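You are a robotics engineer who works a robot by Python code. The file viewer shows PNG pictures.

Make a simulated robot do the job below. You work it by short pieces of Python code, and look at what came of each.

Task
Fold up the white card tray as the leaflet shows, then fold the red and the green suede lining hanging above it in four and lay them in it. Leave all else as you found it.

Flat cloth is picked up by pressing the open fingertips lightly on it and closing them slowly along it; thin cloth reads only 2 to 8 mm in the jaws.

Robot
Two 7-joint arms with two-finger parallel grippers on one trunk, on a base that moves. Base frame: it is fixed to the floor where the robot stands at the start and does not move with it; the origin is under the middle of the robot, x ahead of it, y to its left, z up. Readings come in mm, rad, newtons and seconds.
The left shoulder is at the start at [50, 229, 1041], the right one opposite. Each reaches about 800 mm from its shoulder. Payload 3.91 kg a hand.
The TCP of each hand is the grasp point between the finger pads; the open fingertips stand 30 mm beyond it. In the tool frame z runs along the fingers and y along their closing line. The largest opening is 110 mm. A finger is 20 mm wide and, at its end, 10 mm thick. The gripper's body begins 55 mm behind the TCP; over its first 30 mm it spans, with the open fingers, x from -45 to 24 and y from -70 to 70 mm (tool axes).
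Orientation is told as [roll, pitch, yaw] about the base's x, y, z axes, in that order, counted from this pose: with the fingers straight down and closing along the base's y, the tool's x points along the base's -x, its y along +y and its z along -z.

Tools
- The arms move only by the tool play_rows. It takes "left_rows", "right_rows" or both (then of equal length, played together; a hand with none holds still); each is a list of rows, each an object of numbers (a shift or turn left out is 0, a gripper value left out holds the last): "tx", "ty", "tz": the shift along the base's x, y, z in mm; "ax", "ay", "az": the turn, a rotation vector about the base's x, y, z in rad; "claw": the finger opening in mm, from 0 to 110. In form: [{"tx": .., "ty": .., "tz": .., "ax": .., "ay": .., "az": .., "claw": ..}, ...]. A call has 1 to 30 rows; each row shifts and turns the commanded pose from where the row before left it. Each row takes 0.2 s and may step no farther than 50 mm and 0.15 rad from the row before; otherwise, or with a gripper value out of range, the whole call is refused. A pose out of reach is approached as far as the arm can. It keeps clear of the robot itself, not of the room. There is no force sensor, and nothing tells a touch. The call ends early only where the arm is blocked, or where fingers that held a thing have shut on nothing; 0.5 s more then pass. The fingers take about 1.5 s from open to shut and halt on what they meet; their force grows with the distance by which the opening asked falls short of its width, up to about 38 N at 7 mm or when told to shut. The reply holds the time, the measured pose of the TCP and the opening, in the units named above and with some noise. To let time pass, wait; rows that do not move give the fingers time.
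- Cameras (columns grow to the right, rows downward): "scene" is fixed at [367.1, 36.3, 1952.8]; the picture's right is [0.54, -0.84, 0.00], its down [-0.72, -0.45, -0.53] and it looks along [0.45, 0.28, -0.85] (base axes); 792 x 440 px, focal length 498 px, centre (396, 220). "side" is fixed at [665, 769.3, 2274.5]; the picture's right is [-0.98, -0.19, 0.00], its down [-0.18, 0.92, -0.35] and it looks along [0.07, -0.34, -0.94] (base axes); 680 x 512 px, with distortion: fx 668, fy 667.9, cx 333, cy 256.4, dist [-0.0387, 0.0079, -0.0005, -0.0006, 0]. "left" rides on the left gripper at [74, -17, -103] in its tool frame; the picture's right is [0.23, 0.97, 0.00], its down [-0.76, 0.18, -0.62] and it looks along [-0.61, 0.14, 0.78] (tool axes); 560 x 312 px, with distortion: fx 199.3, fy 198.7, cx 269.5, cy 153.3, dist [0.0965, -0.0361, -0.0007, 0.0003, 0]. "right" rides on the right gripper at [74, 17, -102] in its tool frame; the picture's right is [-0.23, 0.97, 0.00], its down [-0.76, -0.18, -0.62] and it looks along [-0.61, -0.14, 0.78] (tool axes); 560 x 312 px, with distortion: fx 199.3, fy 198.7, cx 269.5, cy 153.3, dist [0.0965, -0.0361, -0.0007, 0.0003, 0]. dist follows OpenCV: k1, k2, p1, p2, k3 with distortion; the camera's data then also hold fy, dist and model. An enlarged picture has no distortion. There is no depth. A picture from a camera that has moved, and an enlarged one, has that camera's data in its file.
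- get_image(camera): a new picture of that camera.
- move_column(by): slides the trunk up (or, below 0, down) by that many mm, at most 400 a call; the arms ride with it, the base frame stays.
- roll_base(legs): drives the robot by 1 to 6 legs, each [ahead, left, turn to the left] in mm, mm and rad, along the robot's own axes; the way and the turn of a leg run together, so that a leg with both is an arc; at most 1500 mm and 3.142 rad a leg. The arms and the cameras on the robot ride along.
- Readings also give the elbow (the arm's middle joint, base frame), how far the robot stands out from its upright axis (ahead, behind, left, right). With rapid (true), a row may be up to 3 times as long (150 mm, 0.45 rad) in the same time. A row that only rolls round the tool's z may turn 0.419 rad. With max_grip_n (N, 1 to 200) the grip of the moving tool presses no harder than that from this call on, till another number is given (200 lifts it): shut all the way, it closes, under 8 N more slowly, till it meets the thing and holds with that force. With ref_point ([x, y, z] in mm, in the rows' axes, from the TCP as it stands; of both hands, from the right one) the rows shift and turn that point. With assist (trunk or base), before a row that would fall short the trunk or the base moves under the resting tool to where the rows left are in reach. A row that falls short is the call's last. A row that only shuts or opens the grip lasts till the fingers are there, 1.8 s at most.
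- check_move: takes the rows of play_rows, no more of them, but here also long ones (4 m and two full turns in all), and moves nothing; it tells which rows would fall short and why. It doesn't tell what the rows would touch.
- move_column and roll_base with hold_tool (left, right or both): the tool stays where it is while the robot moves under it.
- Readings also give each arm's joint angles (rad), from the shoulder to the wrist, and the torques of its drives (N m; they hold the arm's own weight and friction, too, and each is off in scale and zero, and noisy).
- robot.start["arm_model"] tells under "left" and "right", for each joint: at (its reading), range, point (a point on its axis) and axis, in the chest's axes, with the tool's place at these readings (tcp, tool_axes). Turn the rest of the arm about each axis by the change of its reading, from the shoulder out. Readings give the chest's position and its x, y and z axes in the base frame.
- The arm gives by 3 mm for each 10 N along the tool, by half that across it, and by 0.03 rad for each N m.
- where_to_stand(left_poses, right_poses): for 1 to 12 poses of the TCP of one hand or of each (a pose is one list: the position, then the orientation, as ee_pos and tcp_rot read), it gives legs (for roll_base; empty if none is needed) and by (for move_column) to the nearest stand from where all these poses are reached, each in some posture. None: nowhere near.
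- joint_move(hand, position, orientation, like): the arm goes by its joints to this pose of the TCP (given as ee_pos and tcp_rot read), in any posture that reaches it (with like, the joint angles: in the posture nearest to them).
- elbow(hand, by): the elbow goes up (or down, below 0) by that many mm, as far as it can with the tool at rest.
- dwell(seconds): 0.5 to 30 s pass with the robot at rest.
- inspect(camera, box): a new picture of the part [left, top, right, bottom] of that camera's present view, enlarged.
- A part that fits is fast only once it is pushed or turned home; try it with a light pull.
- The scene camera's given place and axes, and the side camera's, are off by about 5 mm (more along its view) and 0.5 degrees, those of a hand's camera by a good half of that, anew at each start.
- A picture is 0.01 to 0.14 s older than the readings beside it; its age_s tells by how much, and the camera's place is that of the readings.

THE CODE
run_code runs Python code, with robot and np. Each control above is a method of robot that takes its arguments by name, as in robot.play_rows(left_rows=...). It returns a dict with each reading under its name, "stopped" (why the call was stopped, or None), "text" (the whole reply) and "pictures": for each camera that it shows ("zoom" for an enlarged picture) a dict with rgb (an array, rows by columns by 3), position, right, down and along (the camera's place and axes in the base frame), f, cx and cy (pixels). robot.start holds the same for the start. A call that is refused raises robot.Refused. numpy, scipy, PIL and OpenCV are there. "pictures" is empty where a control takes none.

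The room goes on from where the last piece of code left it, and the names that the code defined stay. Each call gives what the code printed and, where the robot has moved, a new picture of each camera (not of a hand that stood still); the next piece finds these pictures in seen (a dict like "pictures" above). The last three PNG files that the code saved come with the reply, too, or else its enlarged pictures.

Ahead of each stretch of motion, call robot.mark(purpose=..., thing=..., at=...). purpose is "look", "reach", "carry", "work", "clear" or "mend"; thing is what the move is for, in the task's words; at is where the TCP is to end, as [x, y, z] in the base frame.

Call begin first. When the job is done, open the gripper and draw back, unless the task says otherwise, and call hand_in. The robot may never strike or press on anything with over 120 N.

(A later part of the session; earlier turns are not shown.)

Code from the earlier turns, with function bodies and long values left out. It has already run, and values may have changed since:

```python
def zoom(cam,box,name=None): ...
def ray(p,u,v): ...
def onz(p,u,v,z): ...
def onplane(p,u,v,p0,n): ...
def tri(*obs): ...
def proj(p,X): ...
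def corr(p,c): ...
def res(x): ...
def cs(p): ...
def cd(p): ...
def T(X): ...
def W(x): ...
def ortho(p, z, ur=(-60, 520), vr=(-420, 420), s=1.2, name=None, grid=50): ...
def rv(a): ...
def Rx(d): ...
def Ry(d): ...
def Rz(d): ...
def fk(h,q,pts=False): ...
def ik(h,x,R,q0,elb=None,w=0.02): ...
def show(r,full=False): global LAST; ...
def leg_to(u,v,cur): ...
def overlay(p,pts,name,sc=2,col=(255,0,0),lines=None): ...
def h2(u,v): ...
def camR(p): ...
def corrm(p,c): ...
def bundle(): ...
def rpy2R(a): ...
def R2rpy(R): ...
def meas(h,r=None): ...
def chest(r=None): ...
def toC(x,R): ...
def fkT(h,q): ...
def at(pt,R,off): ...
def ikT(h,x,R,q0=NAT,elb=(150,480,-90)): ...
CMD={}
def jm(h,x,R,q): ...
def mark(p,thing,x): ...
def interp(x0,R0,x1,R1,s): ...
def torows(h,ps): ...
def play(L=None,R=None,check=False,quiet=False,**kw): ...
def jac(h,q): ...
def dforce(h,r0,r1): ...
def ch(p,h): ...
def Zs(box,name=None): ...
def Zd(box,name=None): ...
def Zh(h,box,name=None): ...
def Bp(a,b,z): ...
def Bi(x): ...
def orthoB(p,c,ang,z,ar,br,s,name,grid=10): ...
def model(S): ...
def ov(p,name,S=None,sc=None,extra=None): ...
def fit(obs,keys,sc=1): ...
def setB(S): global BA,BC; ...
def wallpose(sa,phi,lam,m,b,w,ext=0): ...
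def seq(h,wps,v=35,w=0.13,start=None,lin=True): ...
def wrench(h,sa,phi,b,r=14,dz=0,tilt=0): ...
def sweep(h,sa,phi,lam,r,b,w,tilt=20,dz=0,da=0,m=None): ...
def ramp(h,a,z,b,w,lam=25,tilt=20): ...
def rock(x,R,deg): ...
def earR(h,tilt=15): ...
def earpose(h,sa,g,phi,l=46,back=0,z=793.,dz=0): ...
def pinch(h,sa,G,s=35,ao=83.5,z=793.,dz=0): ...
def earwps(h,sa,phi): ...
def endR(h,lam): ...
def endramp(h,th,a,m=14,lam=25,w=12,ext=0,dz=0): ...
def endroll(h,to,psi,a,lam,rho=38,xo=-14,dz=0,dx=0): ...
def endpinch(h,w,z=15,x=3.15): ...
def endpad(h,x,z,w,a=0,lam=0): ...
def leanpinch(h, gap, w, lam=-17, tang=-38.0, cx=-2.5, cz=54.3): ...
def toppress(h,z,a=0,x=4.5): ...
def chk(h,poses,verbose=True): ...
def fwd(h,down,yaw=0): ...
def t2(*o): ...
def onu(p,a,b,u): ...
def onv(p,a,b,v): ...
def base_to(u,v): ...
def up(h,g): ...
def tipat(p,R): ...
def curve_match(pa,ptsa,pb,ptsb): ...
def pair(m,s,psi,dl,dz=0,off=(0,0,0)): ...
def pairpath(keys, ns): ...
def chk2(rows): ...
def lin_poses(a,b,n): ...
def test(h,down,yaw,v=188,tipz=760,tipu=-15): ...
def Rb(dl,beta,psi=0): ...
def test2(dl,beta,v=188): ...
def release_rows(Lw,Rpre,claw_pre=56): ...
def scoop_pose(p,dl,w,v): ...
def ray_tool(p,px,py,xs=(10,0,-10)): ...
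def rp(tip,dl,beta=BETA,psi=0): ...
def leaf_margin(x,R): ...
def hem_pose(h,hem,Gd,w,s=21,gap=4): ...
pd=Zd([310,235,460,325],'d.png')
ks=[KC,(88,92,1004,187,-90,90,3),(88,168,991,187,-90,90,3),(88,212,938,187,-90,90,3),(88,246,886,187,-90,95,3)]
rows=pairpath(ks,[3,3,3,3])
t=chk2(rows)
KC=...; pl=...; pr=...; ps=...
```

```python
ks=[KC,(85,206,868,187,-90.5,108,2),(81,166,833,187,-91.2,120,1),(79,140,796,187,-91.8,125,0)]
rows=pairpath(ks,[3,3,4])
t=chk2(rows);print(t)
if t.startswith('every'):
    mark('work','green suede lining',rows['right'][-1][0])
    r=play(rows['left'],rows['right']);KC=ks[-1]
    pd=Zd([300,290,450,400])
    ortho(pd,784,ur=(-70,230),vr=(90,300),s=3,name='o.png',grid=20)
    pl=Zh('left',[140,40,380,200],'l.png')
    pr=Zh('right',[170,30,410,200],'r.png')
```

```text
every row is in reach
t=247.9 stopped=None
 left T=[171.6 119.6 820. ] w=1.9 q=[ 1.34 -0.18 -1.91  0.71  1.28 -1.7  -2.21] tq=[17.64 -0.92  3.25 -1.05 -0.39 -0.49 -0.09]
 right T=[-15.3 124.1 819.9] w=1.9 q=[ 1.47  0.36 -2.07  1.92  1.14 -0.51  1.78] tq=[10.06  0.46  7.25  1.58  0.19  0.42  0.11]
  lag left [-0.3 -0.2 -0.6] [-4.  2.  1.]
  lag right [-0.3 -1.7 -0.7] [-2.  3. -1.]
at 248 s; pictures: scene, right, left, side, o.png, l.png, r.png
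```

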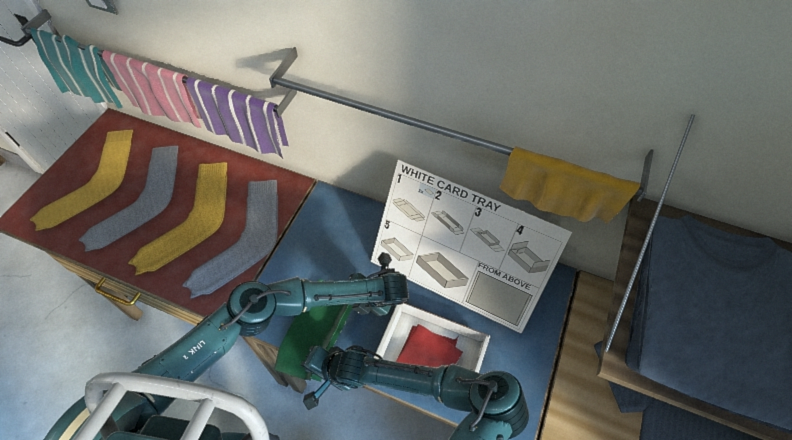

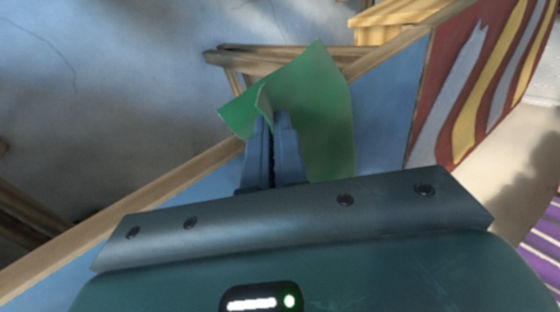

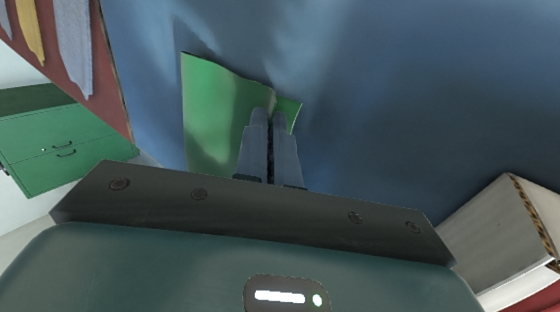

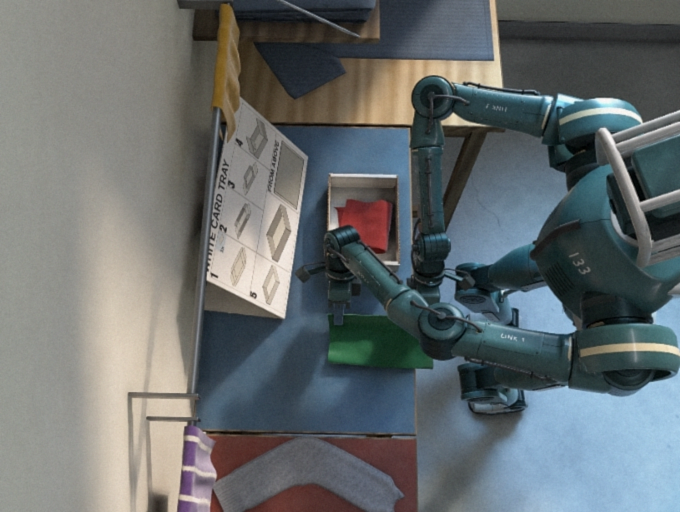

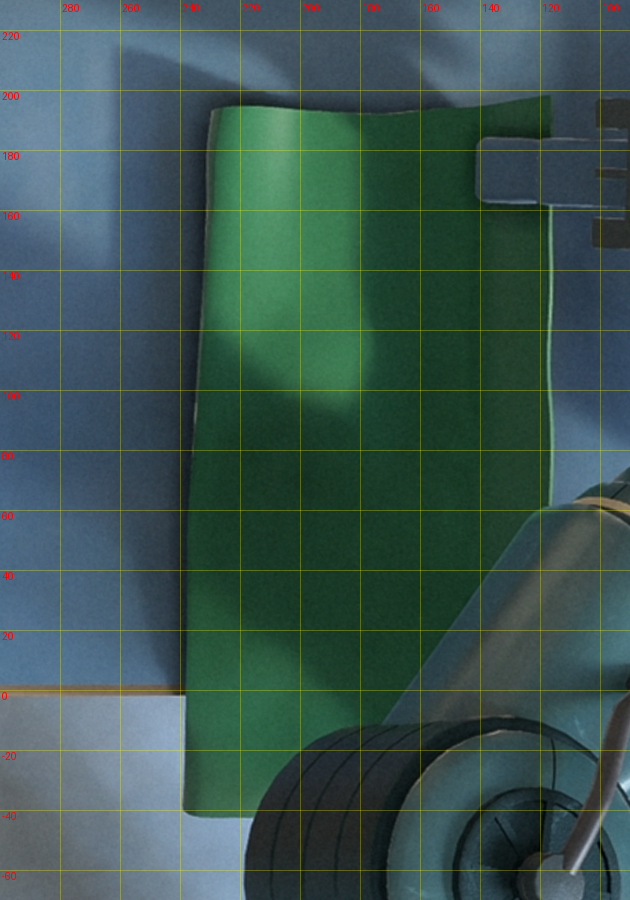

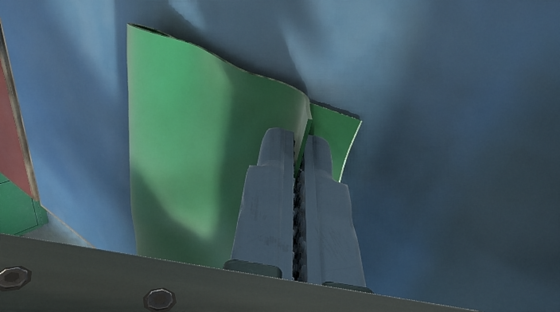

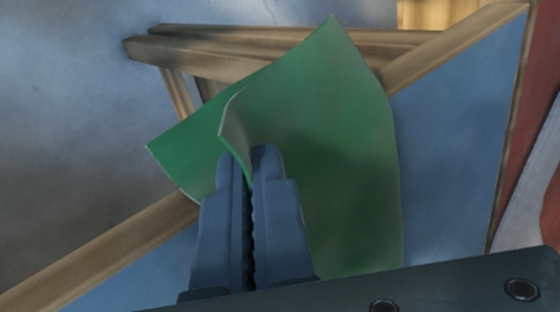

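```python
Lw=(np.array([110,345,1000.]),fwd('left',80))
Rp=Rb(40,20);Rpre=(tipat([-56,164,800],Rp),Rp)
L_,R_=release_rows(Lw,Rpre)
r=play(L_,R_,check=True)
if r['text'].startswith('every'):
    mark('clear','green suede lining',R_[7][0])
    r=play(L_[:8],R_[:8],quiet=True)
    mark('reach','green suede lining',R_[-1][0])
    r=play(L_[8:],R_[8:])
    pd=Zd([300,290,450,400])
    ortho(pd,784,ur=(-70,230),vr=(90,300),s=3,name='o.png',grid=20)
    ps=Zs([262,335,335,392],'s.png')
    pr=Zh('right',[190,0,350,150],'r.png')
```

```text
every row is in reach
  lag left [-0.2 -1.2  0.2] [2. 3. 2.]
  lag right [ 0.3 -1.4  0.4] [3. 3. 2.]
t=254.0 stopped=None
 left T=[109.8 344.6 999.5] w=44.4 q=[ 1.58  1.04 -1.48  1.89  1.48 -1.54 -0.73] tq=[12.01 -0.49  5.82 -0.82 -0.16  0.05 -0.16]
 right T=[-77.4 152.9 818.7] w=56.4 q=[ 1.35 -0.18 -2.3   2.07  0.21 -1.62  0.91] tq=[ 6.91  0.2   5.65  1.92 -0.8  -0.6   0.08]
  lag left [-0.2 -0.4 -0.5] [-2. -3. -1.]
  lag right [ 0.2 -0.9  0.6] [-8. -0. -2.]
at 254 s; pictures: scene, right, left, side, o.png, s.png, r.png
```

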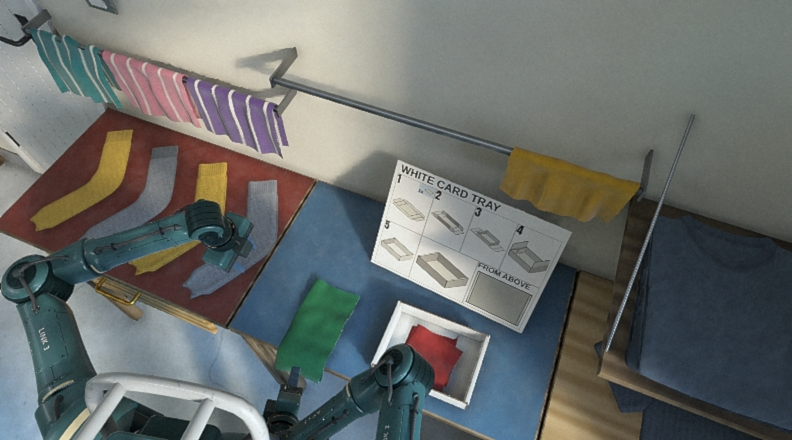

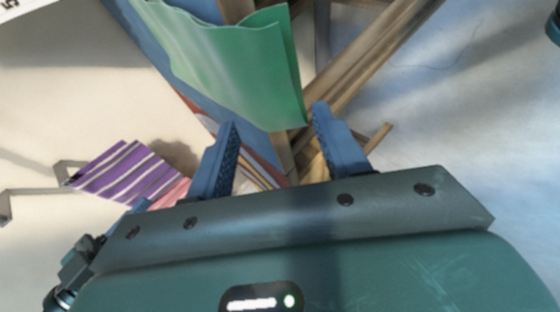

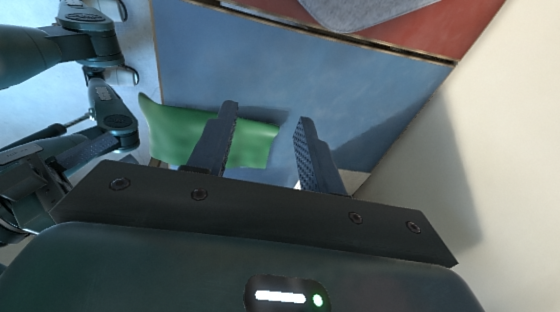

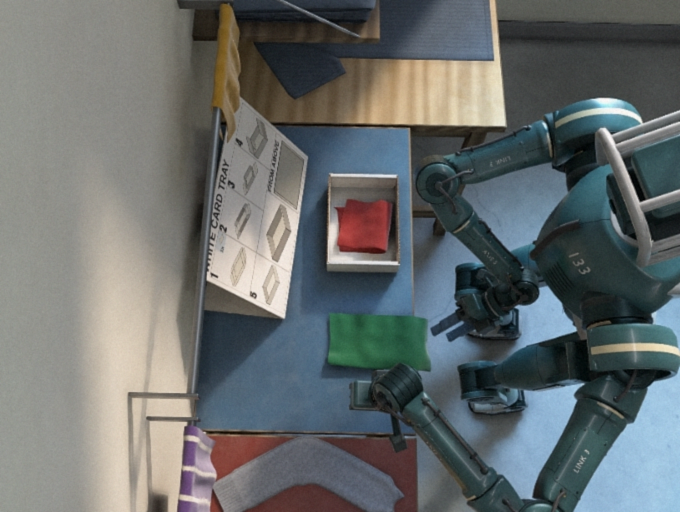

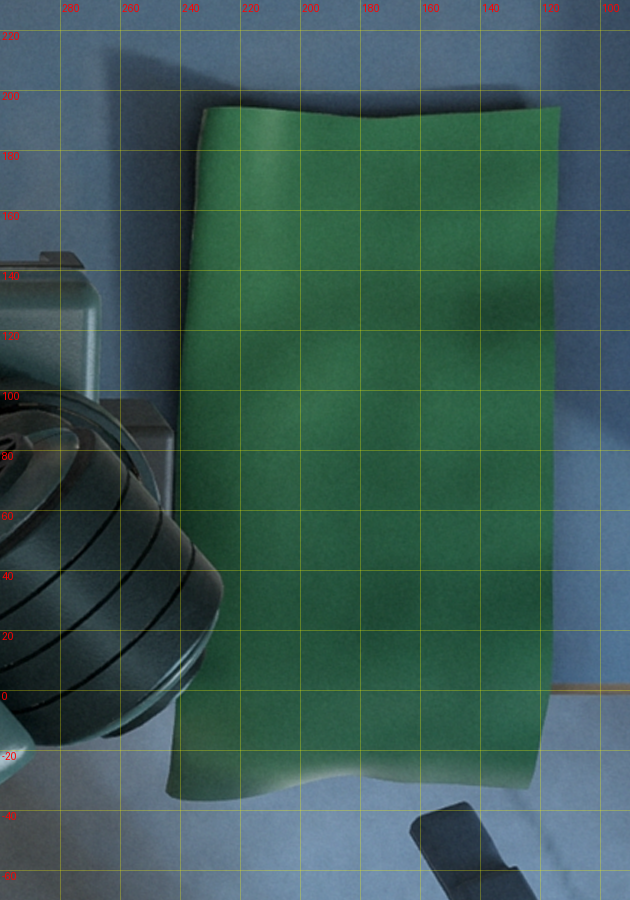

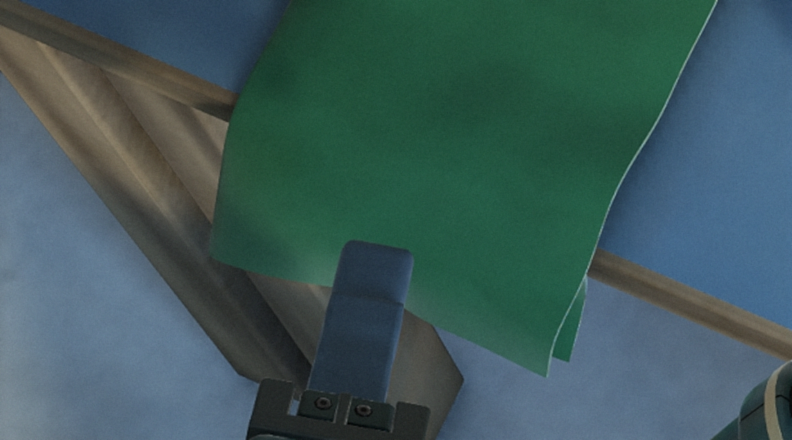

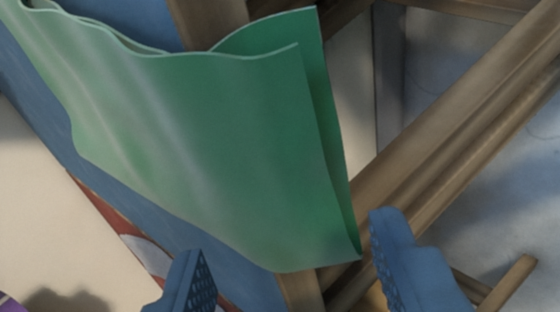

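```python
print('lower hem corner',t2((ps,569,362),(pr,316,6)),'\nupper hem corner',t2((ps,547,377),(pr,298,43)),'\nfold corner',t2((ps,211,259),(pr,361,258)))
print('upper edge');_=curve_match(pr,[(306,80),(315,120),(325,160),(335,195),(348,230)],ps,[(547,377),(480,348),(405,314),(332,287),(280,277),(211,259)])
for px in ((322,45),(331,100),(340,140),(348,190),(354,225)): print('lower',px,[np.round(onu(pr,*px,u)) for u in (-22,-26,-30,-34)])
```

```text
lower hem corner (array([-24.6, 120.2, 737.8]), [0.3, 0.3]) 
upper hem corner (array([-34.7, 120.1, 757.2]), [0.2, 0.2]) 
fold corner (array([-40.6, 237.3, 743.7]), [0.4, 0.4])
upper edge
(306, 80) [-34.7 132.3 756.4] 0.0
(315, 120) [-34.5 148.3 755.1] 0.1
(325, 160) [-33.7 168.8 752.5] 0.1
(335, 195) [-34.2 190.1 750. ] 0.0
(348, 230) [-37.7 213.2 747.9] 0.0
lower (322, 45) [array([-22., 135., 735.]), array([-26., 132., 739.]), array([-30., 129., 742.]), array([-34., 126., 746.])]
lower (331, 100) [array([-22., 157., 734.]), array([-26., 154., 738.]), array([-30., 150., 741.]), array([-34., 146., 745.])]
lower (340, 140) [array([-22., 178., 731.]), array([-26., 174., 735.]), array([-30., 170., 739.]), array([-34., 166., 743.])]
lower (348, 190) [array([-22., 210., 729.]), array([-26., 205., 733.]), array([-30., 200., 737.]), array([-34., 194., 741.])]
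lower (354, 225) [array([-22., 238., 727.]), array([-26., 232., 731.]), array([-30., 226., 735.]), array([-34., 220., 740.])]
at 254 s; pictures: none, as the robot has not moved
```

```python
VG=183.5
A_=seq('right',[scoop_pose((-61,745),38,78,170)+(3,),scoop_pose((-37,726),34,87,177)+(2,),scoop_pose((-8.5,721),30,87,VG)+(3,)])
st=A_[-1]
B_=seq('right',[scoop_pose(p,d,w,VG)+(2,) for p,d,w in (((-16,736),31,74),((-25,750),32,60),((-32,764),34,45),((-33,778),35,32),((-28,792),36,22))],start=st)
r=play(R=A_+B_,check=True)
if r['text'].startswith('every'):
    mark('reach','green suede lining',A_[-1][0])
    r=play(R=A_)
    pr=Zh('right',[190,30,390,190],'r.png')
    ps=Zs([262,335,335,392],'s.png')
```

```text
every row is in reach
t=256.0 stopped=None
 left T=[109.8 344.6 999.2] w=44.4 q=[ 1.58  1.04 -1.48  1.89  1.48 -1.54 -0.73] tq=[12.85  0.03  6.13 -0.87 -0.09 -0.01 -0.15]
 right T=[-10.5 172.6 773.4] w=87.1 q=[ 1.11 -0.06 -2.23  1.75 -0.12 -1.49  0.67] tq=[ 7.72 -1.31  6.26  2.17 -0.91 -0.46  0.03]
  lag right [ 0.7 -0.6  0.6] [-1.  1. -1.]
at 256 s; pictures: scene, right, side, r.png, s.png
```

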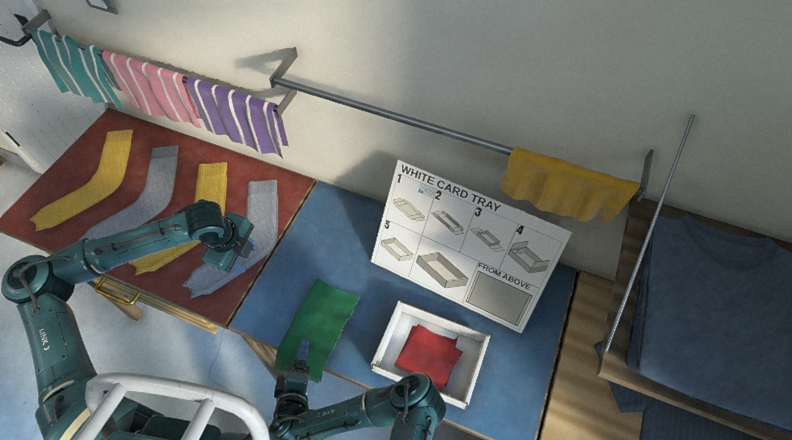

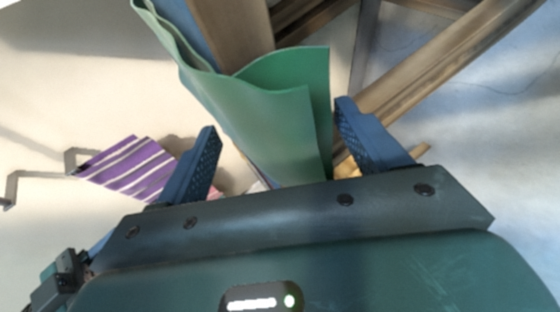

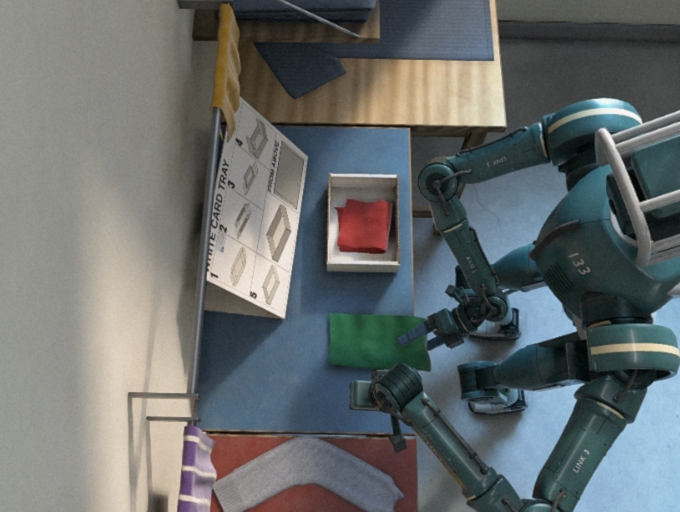

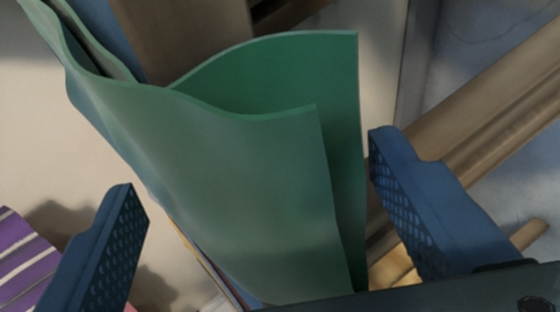

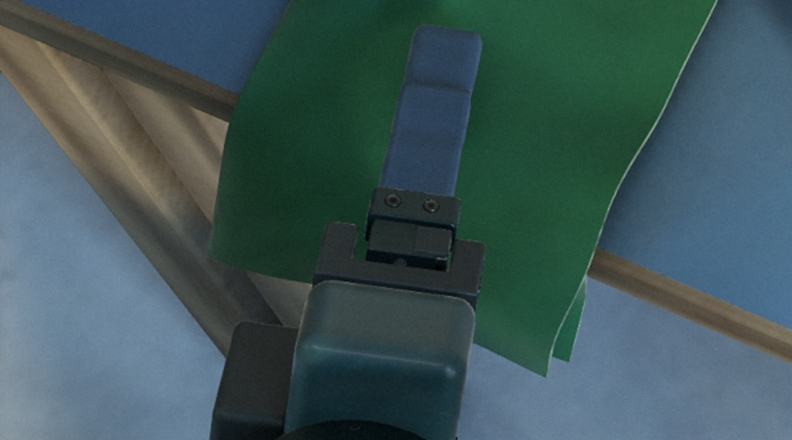

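```python
mark('work','green suede lining',B_[-1][0])
r=play(R=B_)
pr=Zh('right',[220,40,340,165],'r.png')
ps=Zs([262,320,335,392],'s.png')
```

```text
t=258.2 stopped=None
 left T=[109.9 344.5 999.3] w=44.4 q=[ 1.58  1.04 -1.48  1.89  1.48 -1.54 -0.73] tq=[12.39  0.07  6.04 -0.77 -0.09 -0.02 -0.14]
 right T=[-44.9 172.7 817.6] w=21.6 q=[ 1.16 -0.05 -2.13  1.96  0.01 -1.6   0.6 ] tq=[ 7.51 -0.75  6.    3.21 -0.82 -0.49  0.04]
  lag right [-0.6 -0.6  0.1] [-7. -2.  0.]
at 258 s; pictures: scene, right, side, r.png, s.png
```

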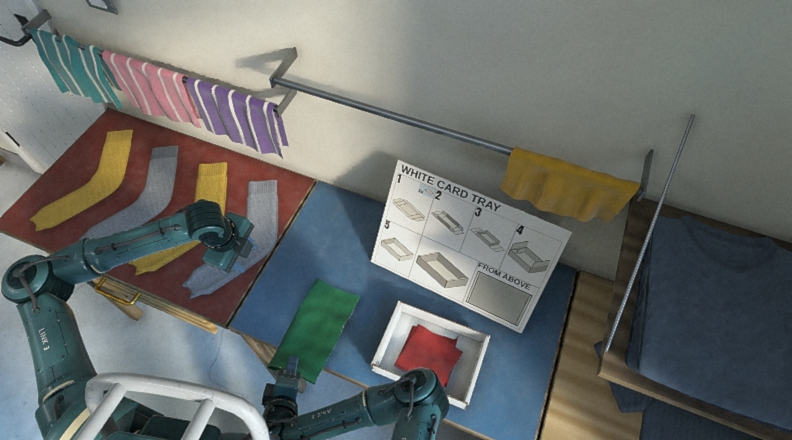

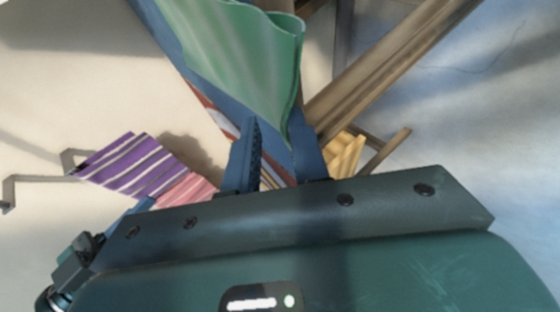

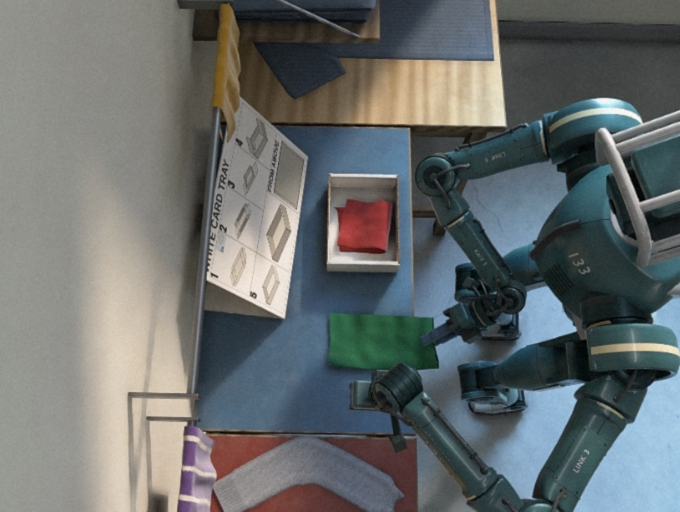

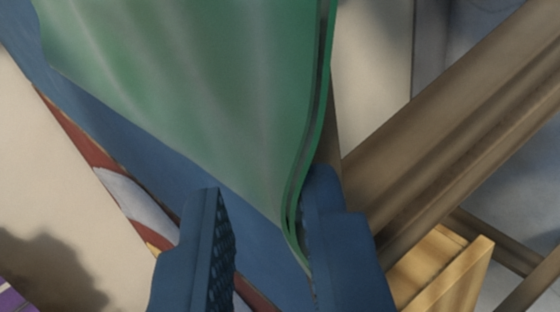

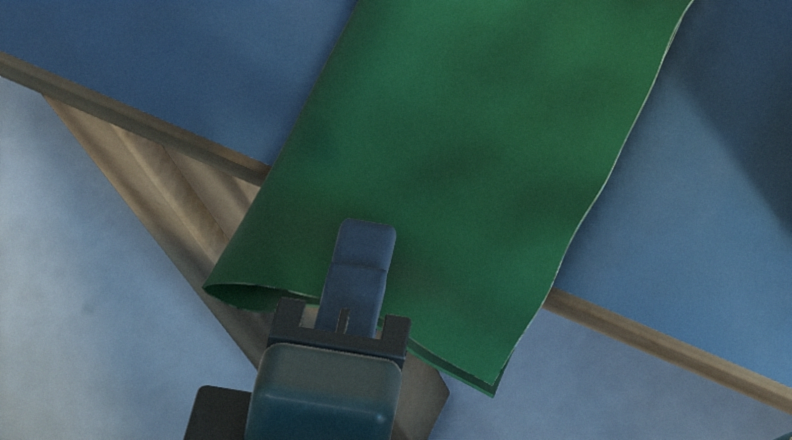

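```python
r=play(R=seq('right',[(None,None,0,1)]),quiet=True)
print('w',r['right_gripper'] if 'right_gripper' in r else [k for k in r if 'right' in k])
pr=Zh('right',[220,40,340,165],'r.png')
ps=Zs([262,320,335,392],'s.png')
show(r)
```

```text
lag right [ 0.6 -0.3  0. ] [-7. -2.  0.]
w ['right_ee_pos', 'right_tcp_rot', 'right_gripper_width', 'right_joint angles', 'right_joint torques', 'right_elbow', "right joints allow a turn about the tool's z of"]
t=259.1 stopped=None
 left T=[109.9 344.5 999.3] w=44.4 q=[ 1.58  1.04 -1.48  1.89  1.48 -1.54 -0.73] tq=[12.49 -0.03  6.02 -0.8  -0.09 -0.02 -0.14]
 right T=[-43.7 173.  817.5] w=2.9 q=[ 1.16 -0.05 -2.13  1.96  0.01 -1.59  0.6 ] tq=[ 7.82 -0.63  6.39  3.01 -0.93 -0.53  0.08]
at 259 s; pictures: scene, right, side, r.png, s.png
```

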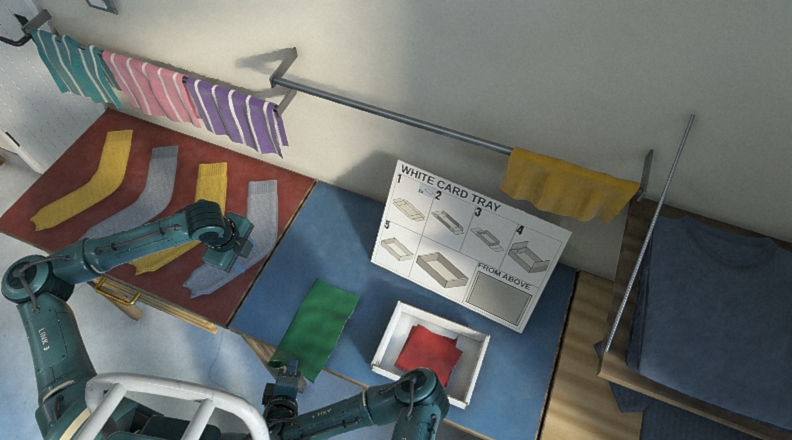

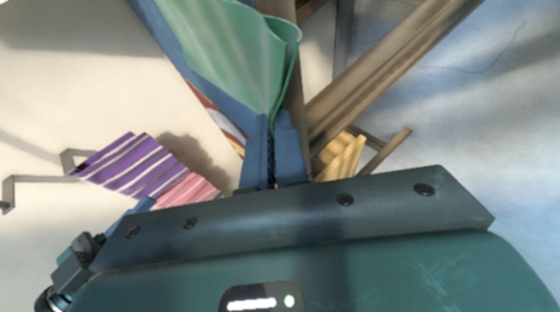

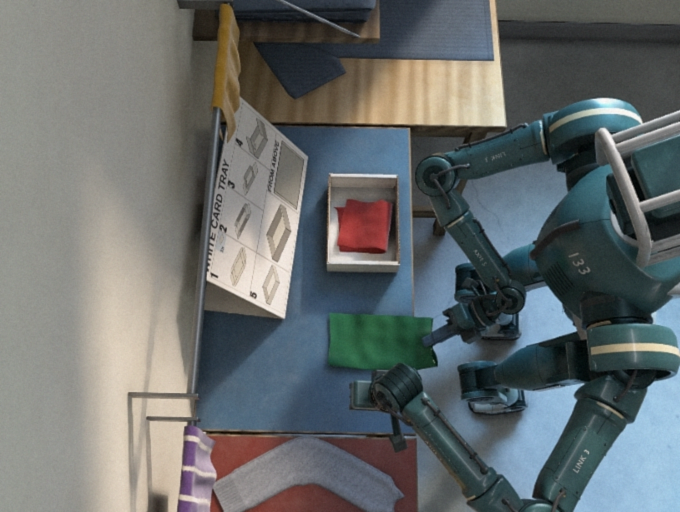

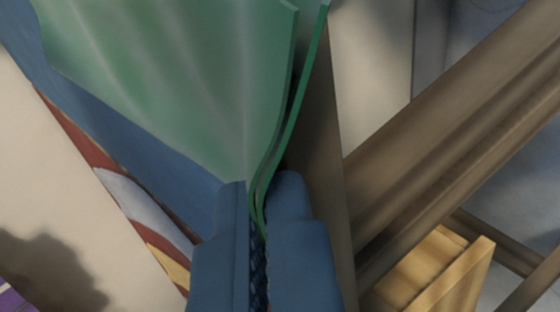

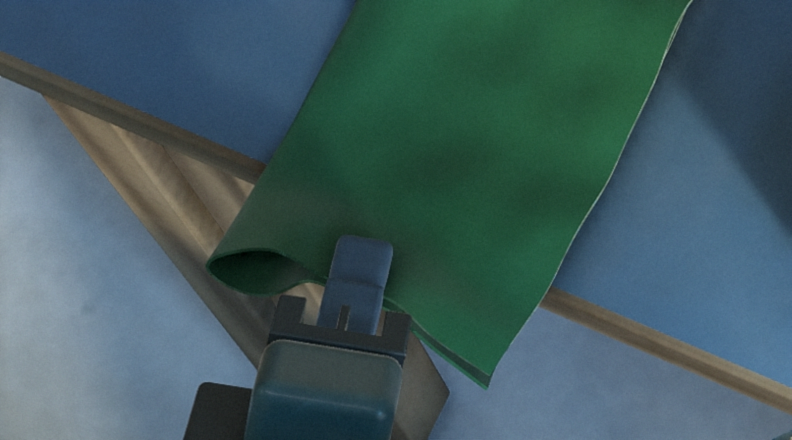

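```python
C_=seq('right',[rp((15,VG,850),58)+(None,3),rp((70,VG,910),78)+(None,3),rp((120,VG,970),90)+(None,3),rp((148,VG-6,1025),90)+(None,3),rp((142,140,1060),90)+(None,2),rp((120,70,1080),90)+(None,3),rp((80,-60,1084),90)+(None,5),rp((72,-96,1082),90)+(None,2),rp((70,-103,1078),90)+(None,2)])
D_=seq('right',[rp((66,-103,1030),90)+(None,1),rp((185,-103,905),87)+(None,1),rp((85,-103,825),66)+(None,2)],start=C_[-1])
r=play(R=C_+D_,check=True)
r=play(R=C_,check=True)
if r['text'].startswith('every'):
    mark('carry','green suede lining',C_[-1][0])
    r=play(R=C_)
    ps=Zs([360,280,505,420],'s.png')
    pd=Zd([315,145,425,275],'d.png')
    pr=Zh('right',[170,0,350,140],'r.png')
```

```text
every row is in reach
every row is in reach
t=264.6 stopped=None
 left T=[109.9 344.5 999.4] w=44.4 q=[ 1.59  1.04 -1.48  1.89  1.48 -1.55 -0.73] tq=[12.55 -0.43  6.04 -0.77 -0.1  -0.04 -0.14]
 right T=[  70.1 -114.  1106.2] w=2.9 q=[ 1.58  0.9  -1.15  1.83  1.89 -1.69 -0.56] tq=[ 9.47  1.53  7.1  -0.97  0.31  0.24  0.07]
  lag right [ 0.1 -0.7  0. ] [-3. -0.  3.]
at 266 s; pictures: scene, right, side, s.png, d.png, r.png
```

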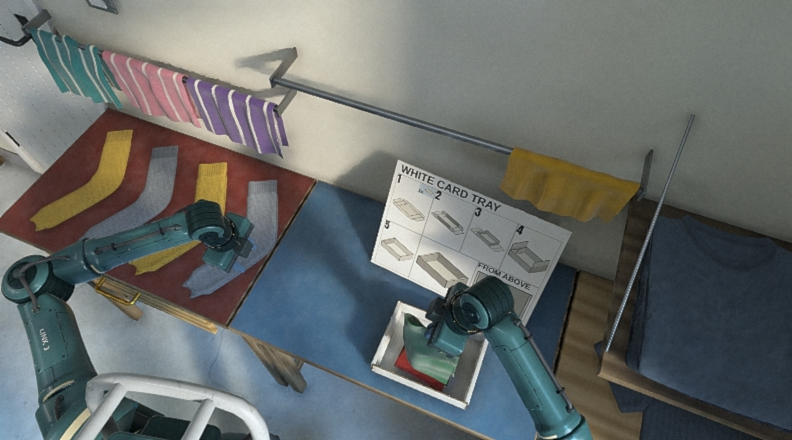

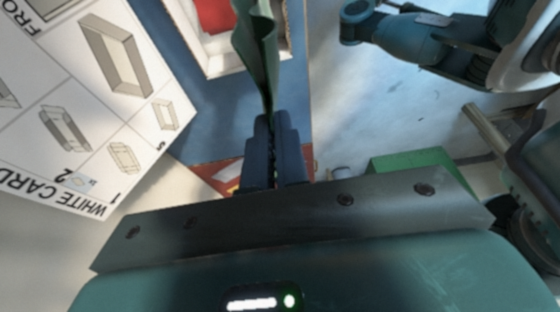

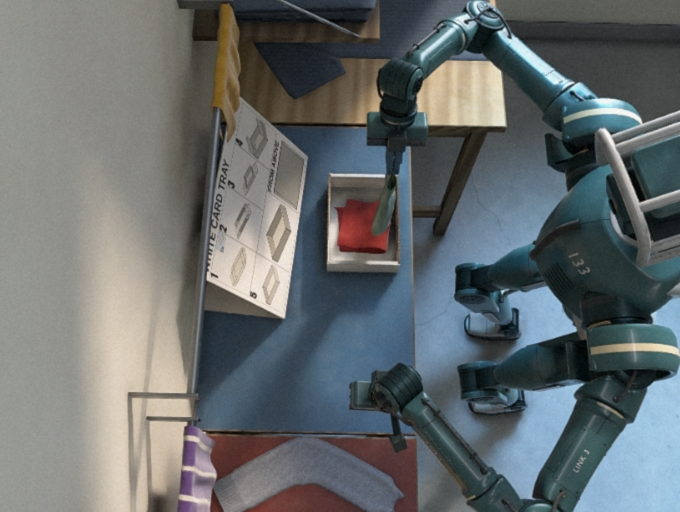

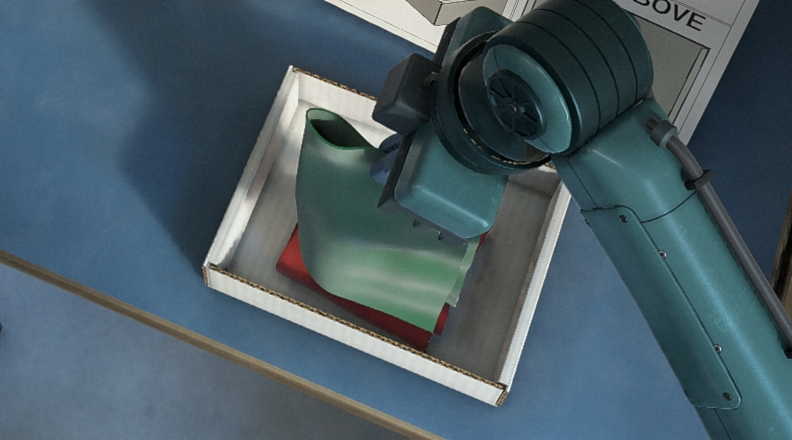

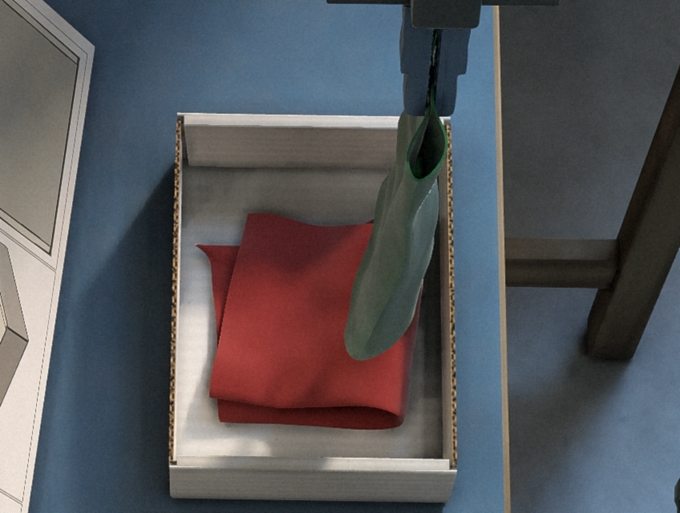

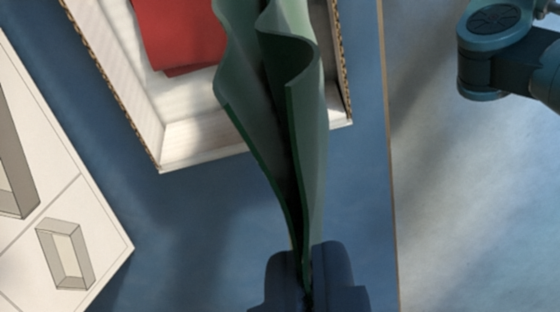

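```python
ps=Zs([395,300,475,395],'s.png')
pd=Zd([362,165,407,245],'d.png')
pl=Zh('left',[0,60,560,312],'l.png')
```

```text
at 269 s; pictures: s.png, d.png, l.png
```

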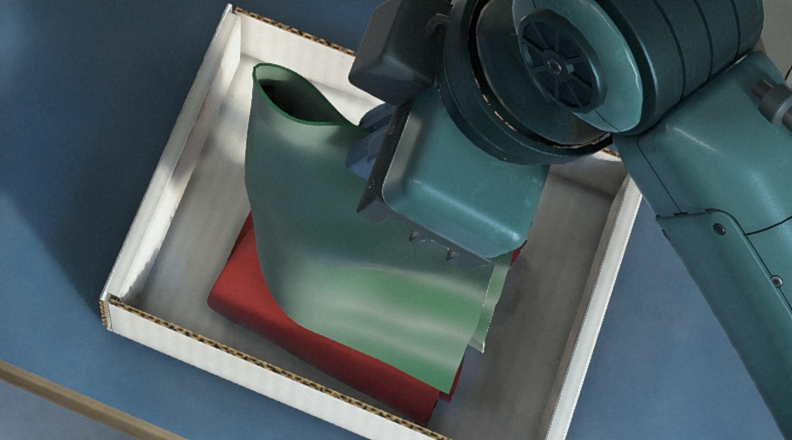

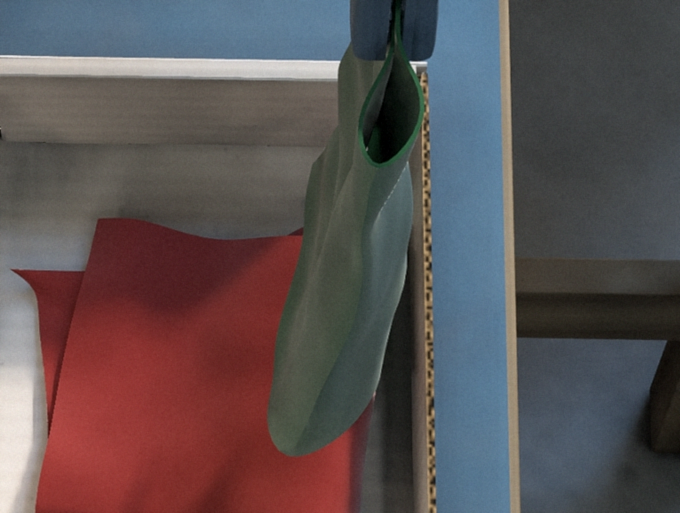

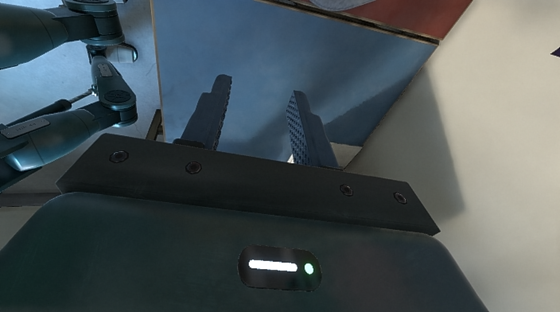

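```python
print('top fold',t2((ps,256,67),(pd,380,164)))
for px in ((290,456),(340,435),(372,400),(270,420)): print('side',px,[T(onz(pd,*px,z)).round() for z in (850,858)])
for px in ((262,268),(280,305),(302,327),(350,347),(449,393),(484,352)): print('scene',px,[T(onz(ps,*px,z)).round() for z in (850,858)])
```

```text
top fold (array([  76.8,  -47.5, 1100.7]), [0.7, 0.7])
side (290, 456) [array([ 89., -53., 850.]), array([ 89., -49., 858.])]
side (340, 435) [array([ 71., -61., 850.]), array([ 71., -58., 858.])]
side (372, 400) [array([ 59., -75., 850.]), array([ 60., -72., 858.])]
side (270, 420) [array([ 96., -66., 850.]), array([ 96., -63., 858.])]
scene (262, 268) [array([ 75., -57., 850.]), array([ 73., -57., 858.])]
scene (280, 305) [array([ 62., -71., 850.]), array([ 60., -72., 858.])]
scene (302, 327) [array([ 56., -85., 850.]), array([ 54., -85., 858.])]
scene (350, 347) [array([  56., -109.,  850.]), array([  54., -110.,  858.])]
scene (449, 393) [array([  54., -160.,  850.]), array([  52., -160.,  858.])]
scene (484, 352) [array([  78., -169.,  850.]), array([  76., -169.,  858.])]
at 269 s; pictures: none, as the robot has not moved
```

```python
VT=-100
D_=seq('right',[rp((67,VT,1049),90)+(None,3),rp((50,VT,1041),90)+(None,3),rp((64,VT,1031),90)+(None,2),rp((104,VT,1021),90)+(None,3),rp((152,VT,965),90)+(None,4),rp((185,VT,908),87)+(None,4)])
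r=play(R=D_,check=True)
if r['text'].startswith('every'):
    mark('work','green suede lining',D_[-1][0])
    r=play(R=D_)
    ps=Zs([360,280,505,420],'s.png')
    pd=Zd([305,145,425,285],'d.png')
    pr=Zh('right',[180,0,440,170],'r.png')
```

```text
every row is in reach
t=272.7 stopped=None
 left T=[110.  344.5 999.3] w=44.4 q=[ 1.58  1.04 -1.48  1.89  1.48 -1.54 -0.73] tq=[12.18 -0.33  6.   -0.79 -0.09 -0.01 -0.15]
 right T=[ 183.6 -111.1  935.5] w=2.9 q=[ 1.32  0.72 -1.31  1.43  1.61 -1.38 -0.92] tq=[11.74  2.92  8.    1.75  0.32  0.14  0.07]
  lag right [ 0.1 -0.9 -0.7] [-2.  3.  5.]
at 273 s; pictures: scene, right, side, s.png, d.png, r.png
```

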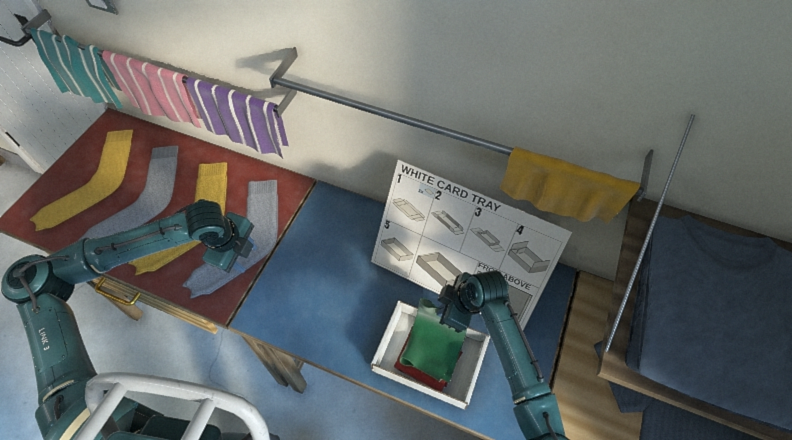

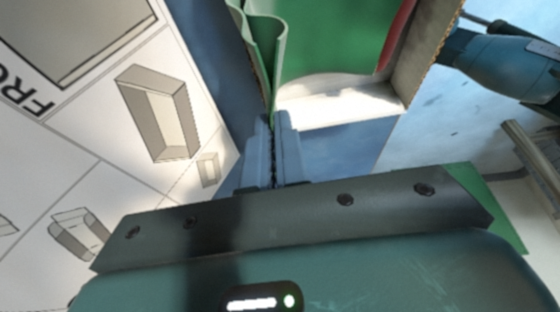

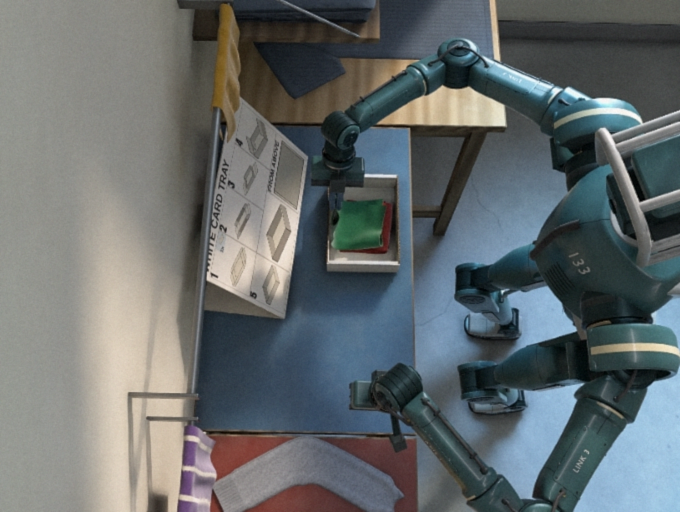

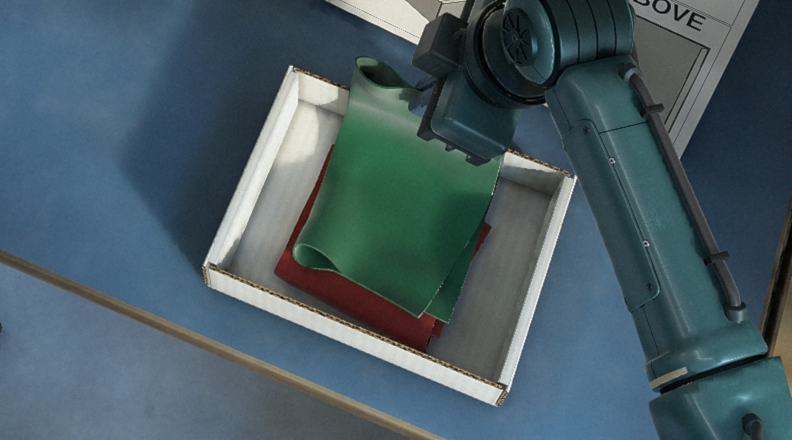

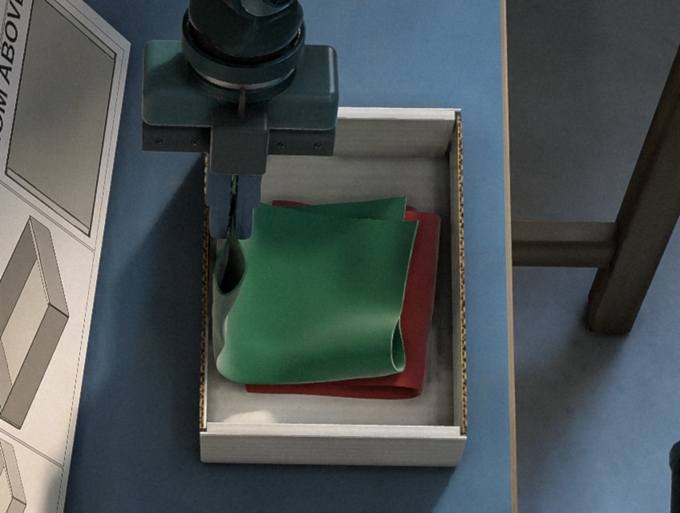

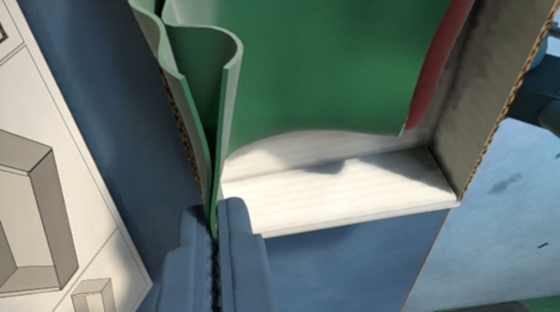

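```python
print('upper corner',t2((ps,418,318),(pd,418,221)))
print('lower corner',t2((ps,449,323),(pd,406,197)))
print('fold-side end',t2((ps,294,249),(pd,400,373)))
print('loop top',t2((ps,312,246),(pd,392,350)))
print('red crease L',t2((ps,275,270),(pd,421,388)))
print('upper mid',t2((ps,350,281),(pd,402,305)))
```

```text
upper corner (array([  63.5, -143.3,  821.5]), [0.5, 0.5])
lower corner (array([  70.9, -164.8,  812.4]), [0.1, 0.1])
fold-side end (array([ 76.3, -41.3, 813.7]), [1.2, 1.2])
loop top (array([ 81.6, -53.6, 821.5]), [0.7, 0.7])
red crease L (array([ 60.8, -34.1, 803.5]), [0.5, 0.5])
upper mid (array([ 73. , -88.6, 809.8]), [0.8, 0.8])
at 273 s; pictures: none, as the robot has not moved
```

```python
E_=seq('right',[rp((155,-99,892),78,psi=-1.5)+(None,3),rp((118,-97,860),68,psi=-3.5)+(None,3),rp((89,-95,828),60,psi=-5)+(None,4)])
r=play(R=E_,check=True)
if r['text'].startswith('every'):
    mark('work','green suede lining',E_[-1][0])
    r=play(R=E_)
    ps=Zs([360,280,505,420],'s.png')
    pd=Zd([305,145,425,285],'d.png')
    pr=Zh('right',[130,0,390,170],'r.png')
```

```text
every row is in reach
t=275.2 stopped=None
 left T=[109.9 344.6 999.1] w=44.4 q=[ 1.58  1.04 -1.48  1.89  1.48 -1.54 -0.73] tq=[13.03 -0.34  6.12 -0.83 -0.06 -0.11 -0.14]
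 right T=[  74.8 -104.8  852.4] w=2.9 q=[ 0.99  1.05 -1.43  2.15  0.73 -0.92 -0.31] tq=[ 8.14  5.02  6.3   2.41 -0.3   0.3   0.  ]
  lag right [ 0.7 -0.9 -0. ] [-1.  5.  8.]
at 275 s; pictures: scene, right, side, s.png, d.png, r.png
```

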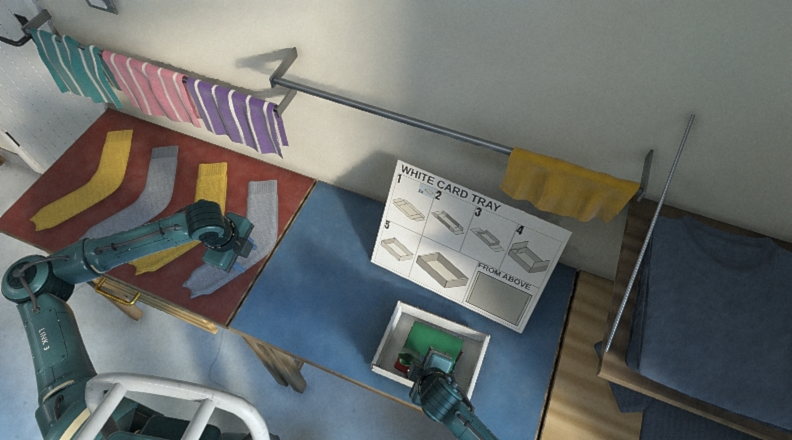

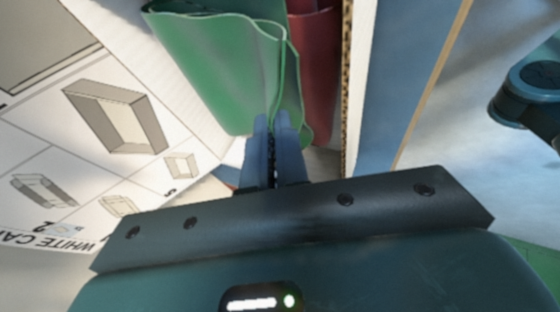

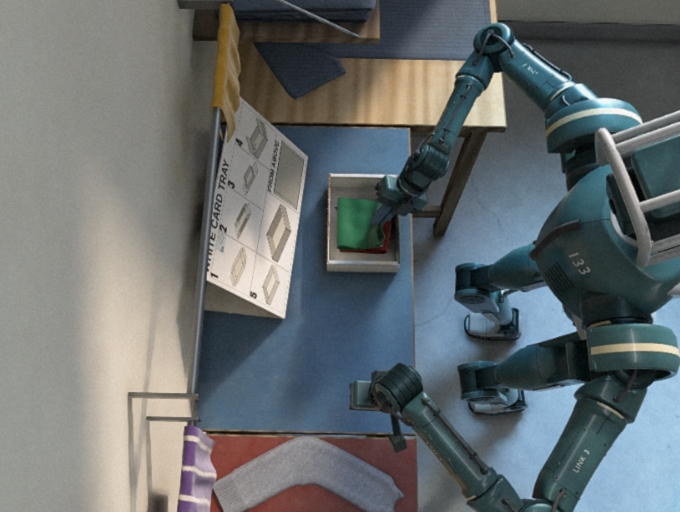

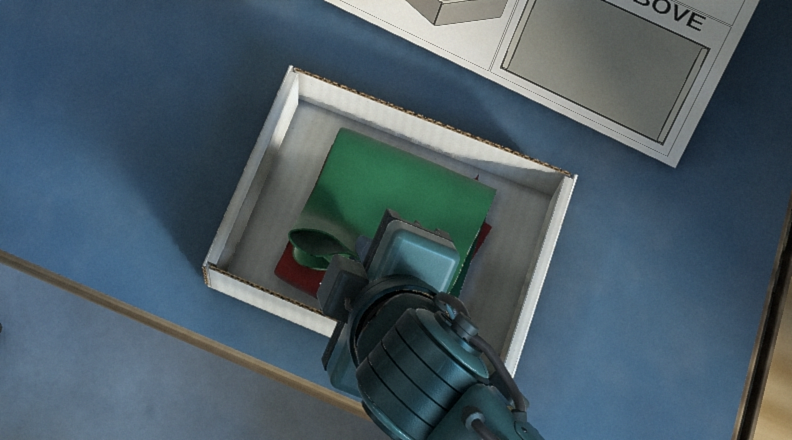

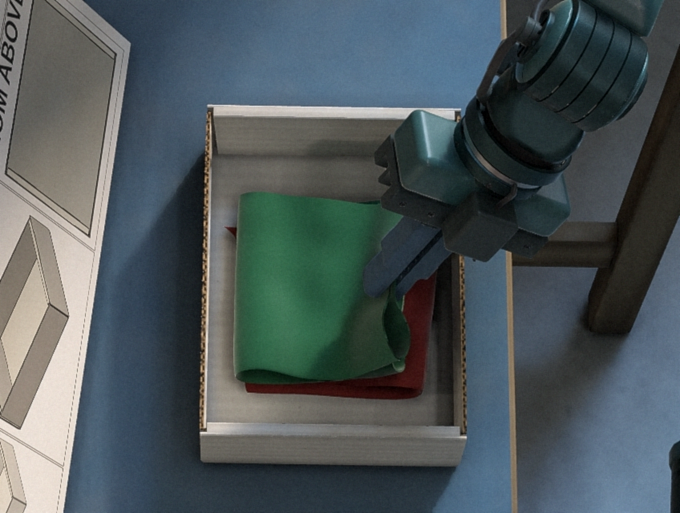

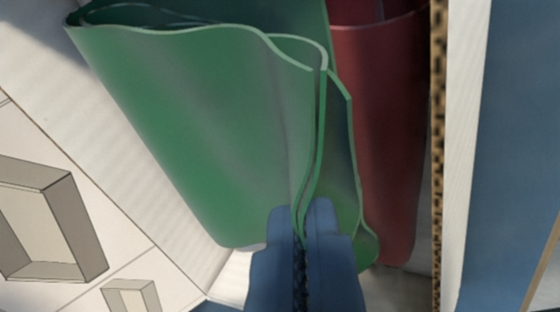

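```python
xr,Rr_=CMD['right']
R_=seq('right',[(None,None,18,1),(None,None,18,2),(xr+[-21,2,40],None,18,3),(xr+[-38,-4,85],None,34,2),(np.array([10,-170,1000.]),Rb(70,10),70,5)])
r=play(R=R_,check=True)
if r['text'].startswith('every'):
    mark('clear','green suede lining',R_[-1][0])
    r=play(R=R_)
    ps=Zs([360,280,505,420],'s.png')
    pd=Zd([305,145,425,285],'d.png')
    ortho(pd,815,ur=(20,220),vr=(-230,20),s=3,name='o.png',grid=20)
```

```text
every row is in reach
t=278.7 stopped=None
 left T=[109.9 344.5 999.3] w=44.4 q=[ 1.58  1.04 -1.48  1.89  1.48 -1.54 -0.73] tq=[12.57 -0.08  6.09 -0.78 -0.08 -0.04 -0.14]
 right T=[  10.4 -171.3  999.9] w=70.1 q=[ 1.31  1.31 -1.19  2.39  1.4  -1.38 -0.53] tq=[ 6.13  4.03  6.73 -0.22 -0.1   0.19  0.05]
  lag right [ 0.4 -1.3 -0.1] [-2.  3.  7.]
at 279 s; pictures: scene, right, side, s.png, d.png, o.png
```

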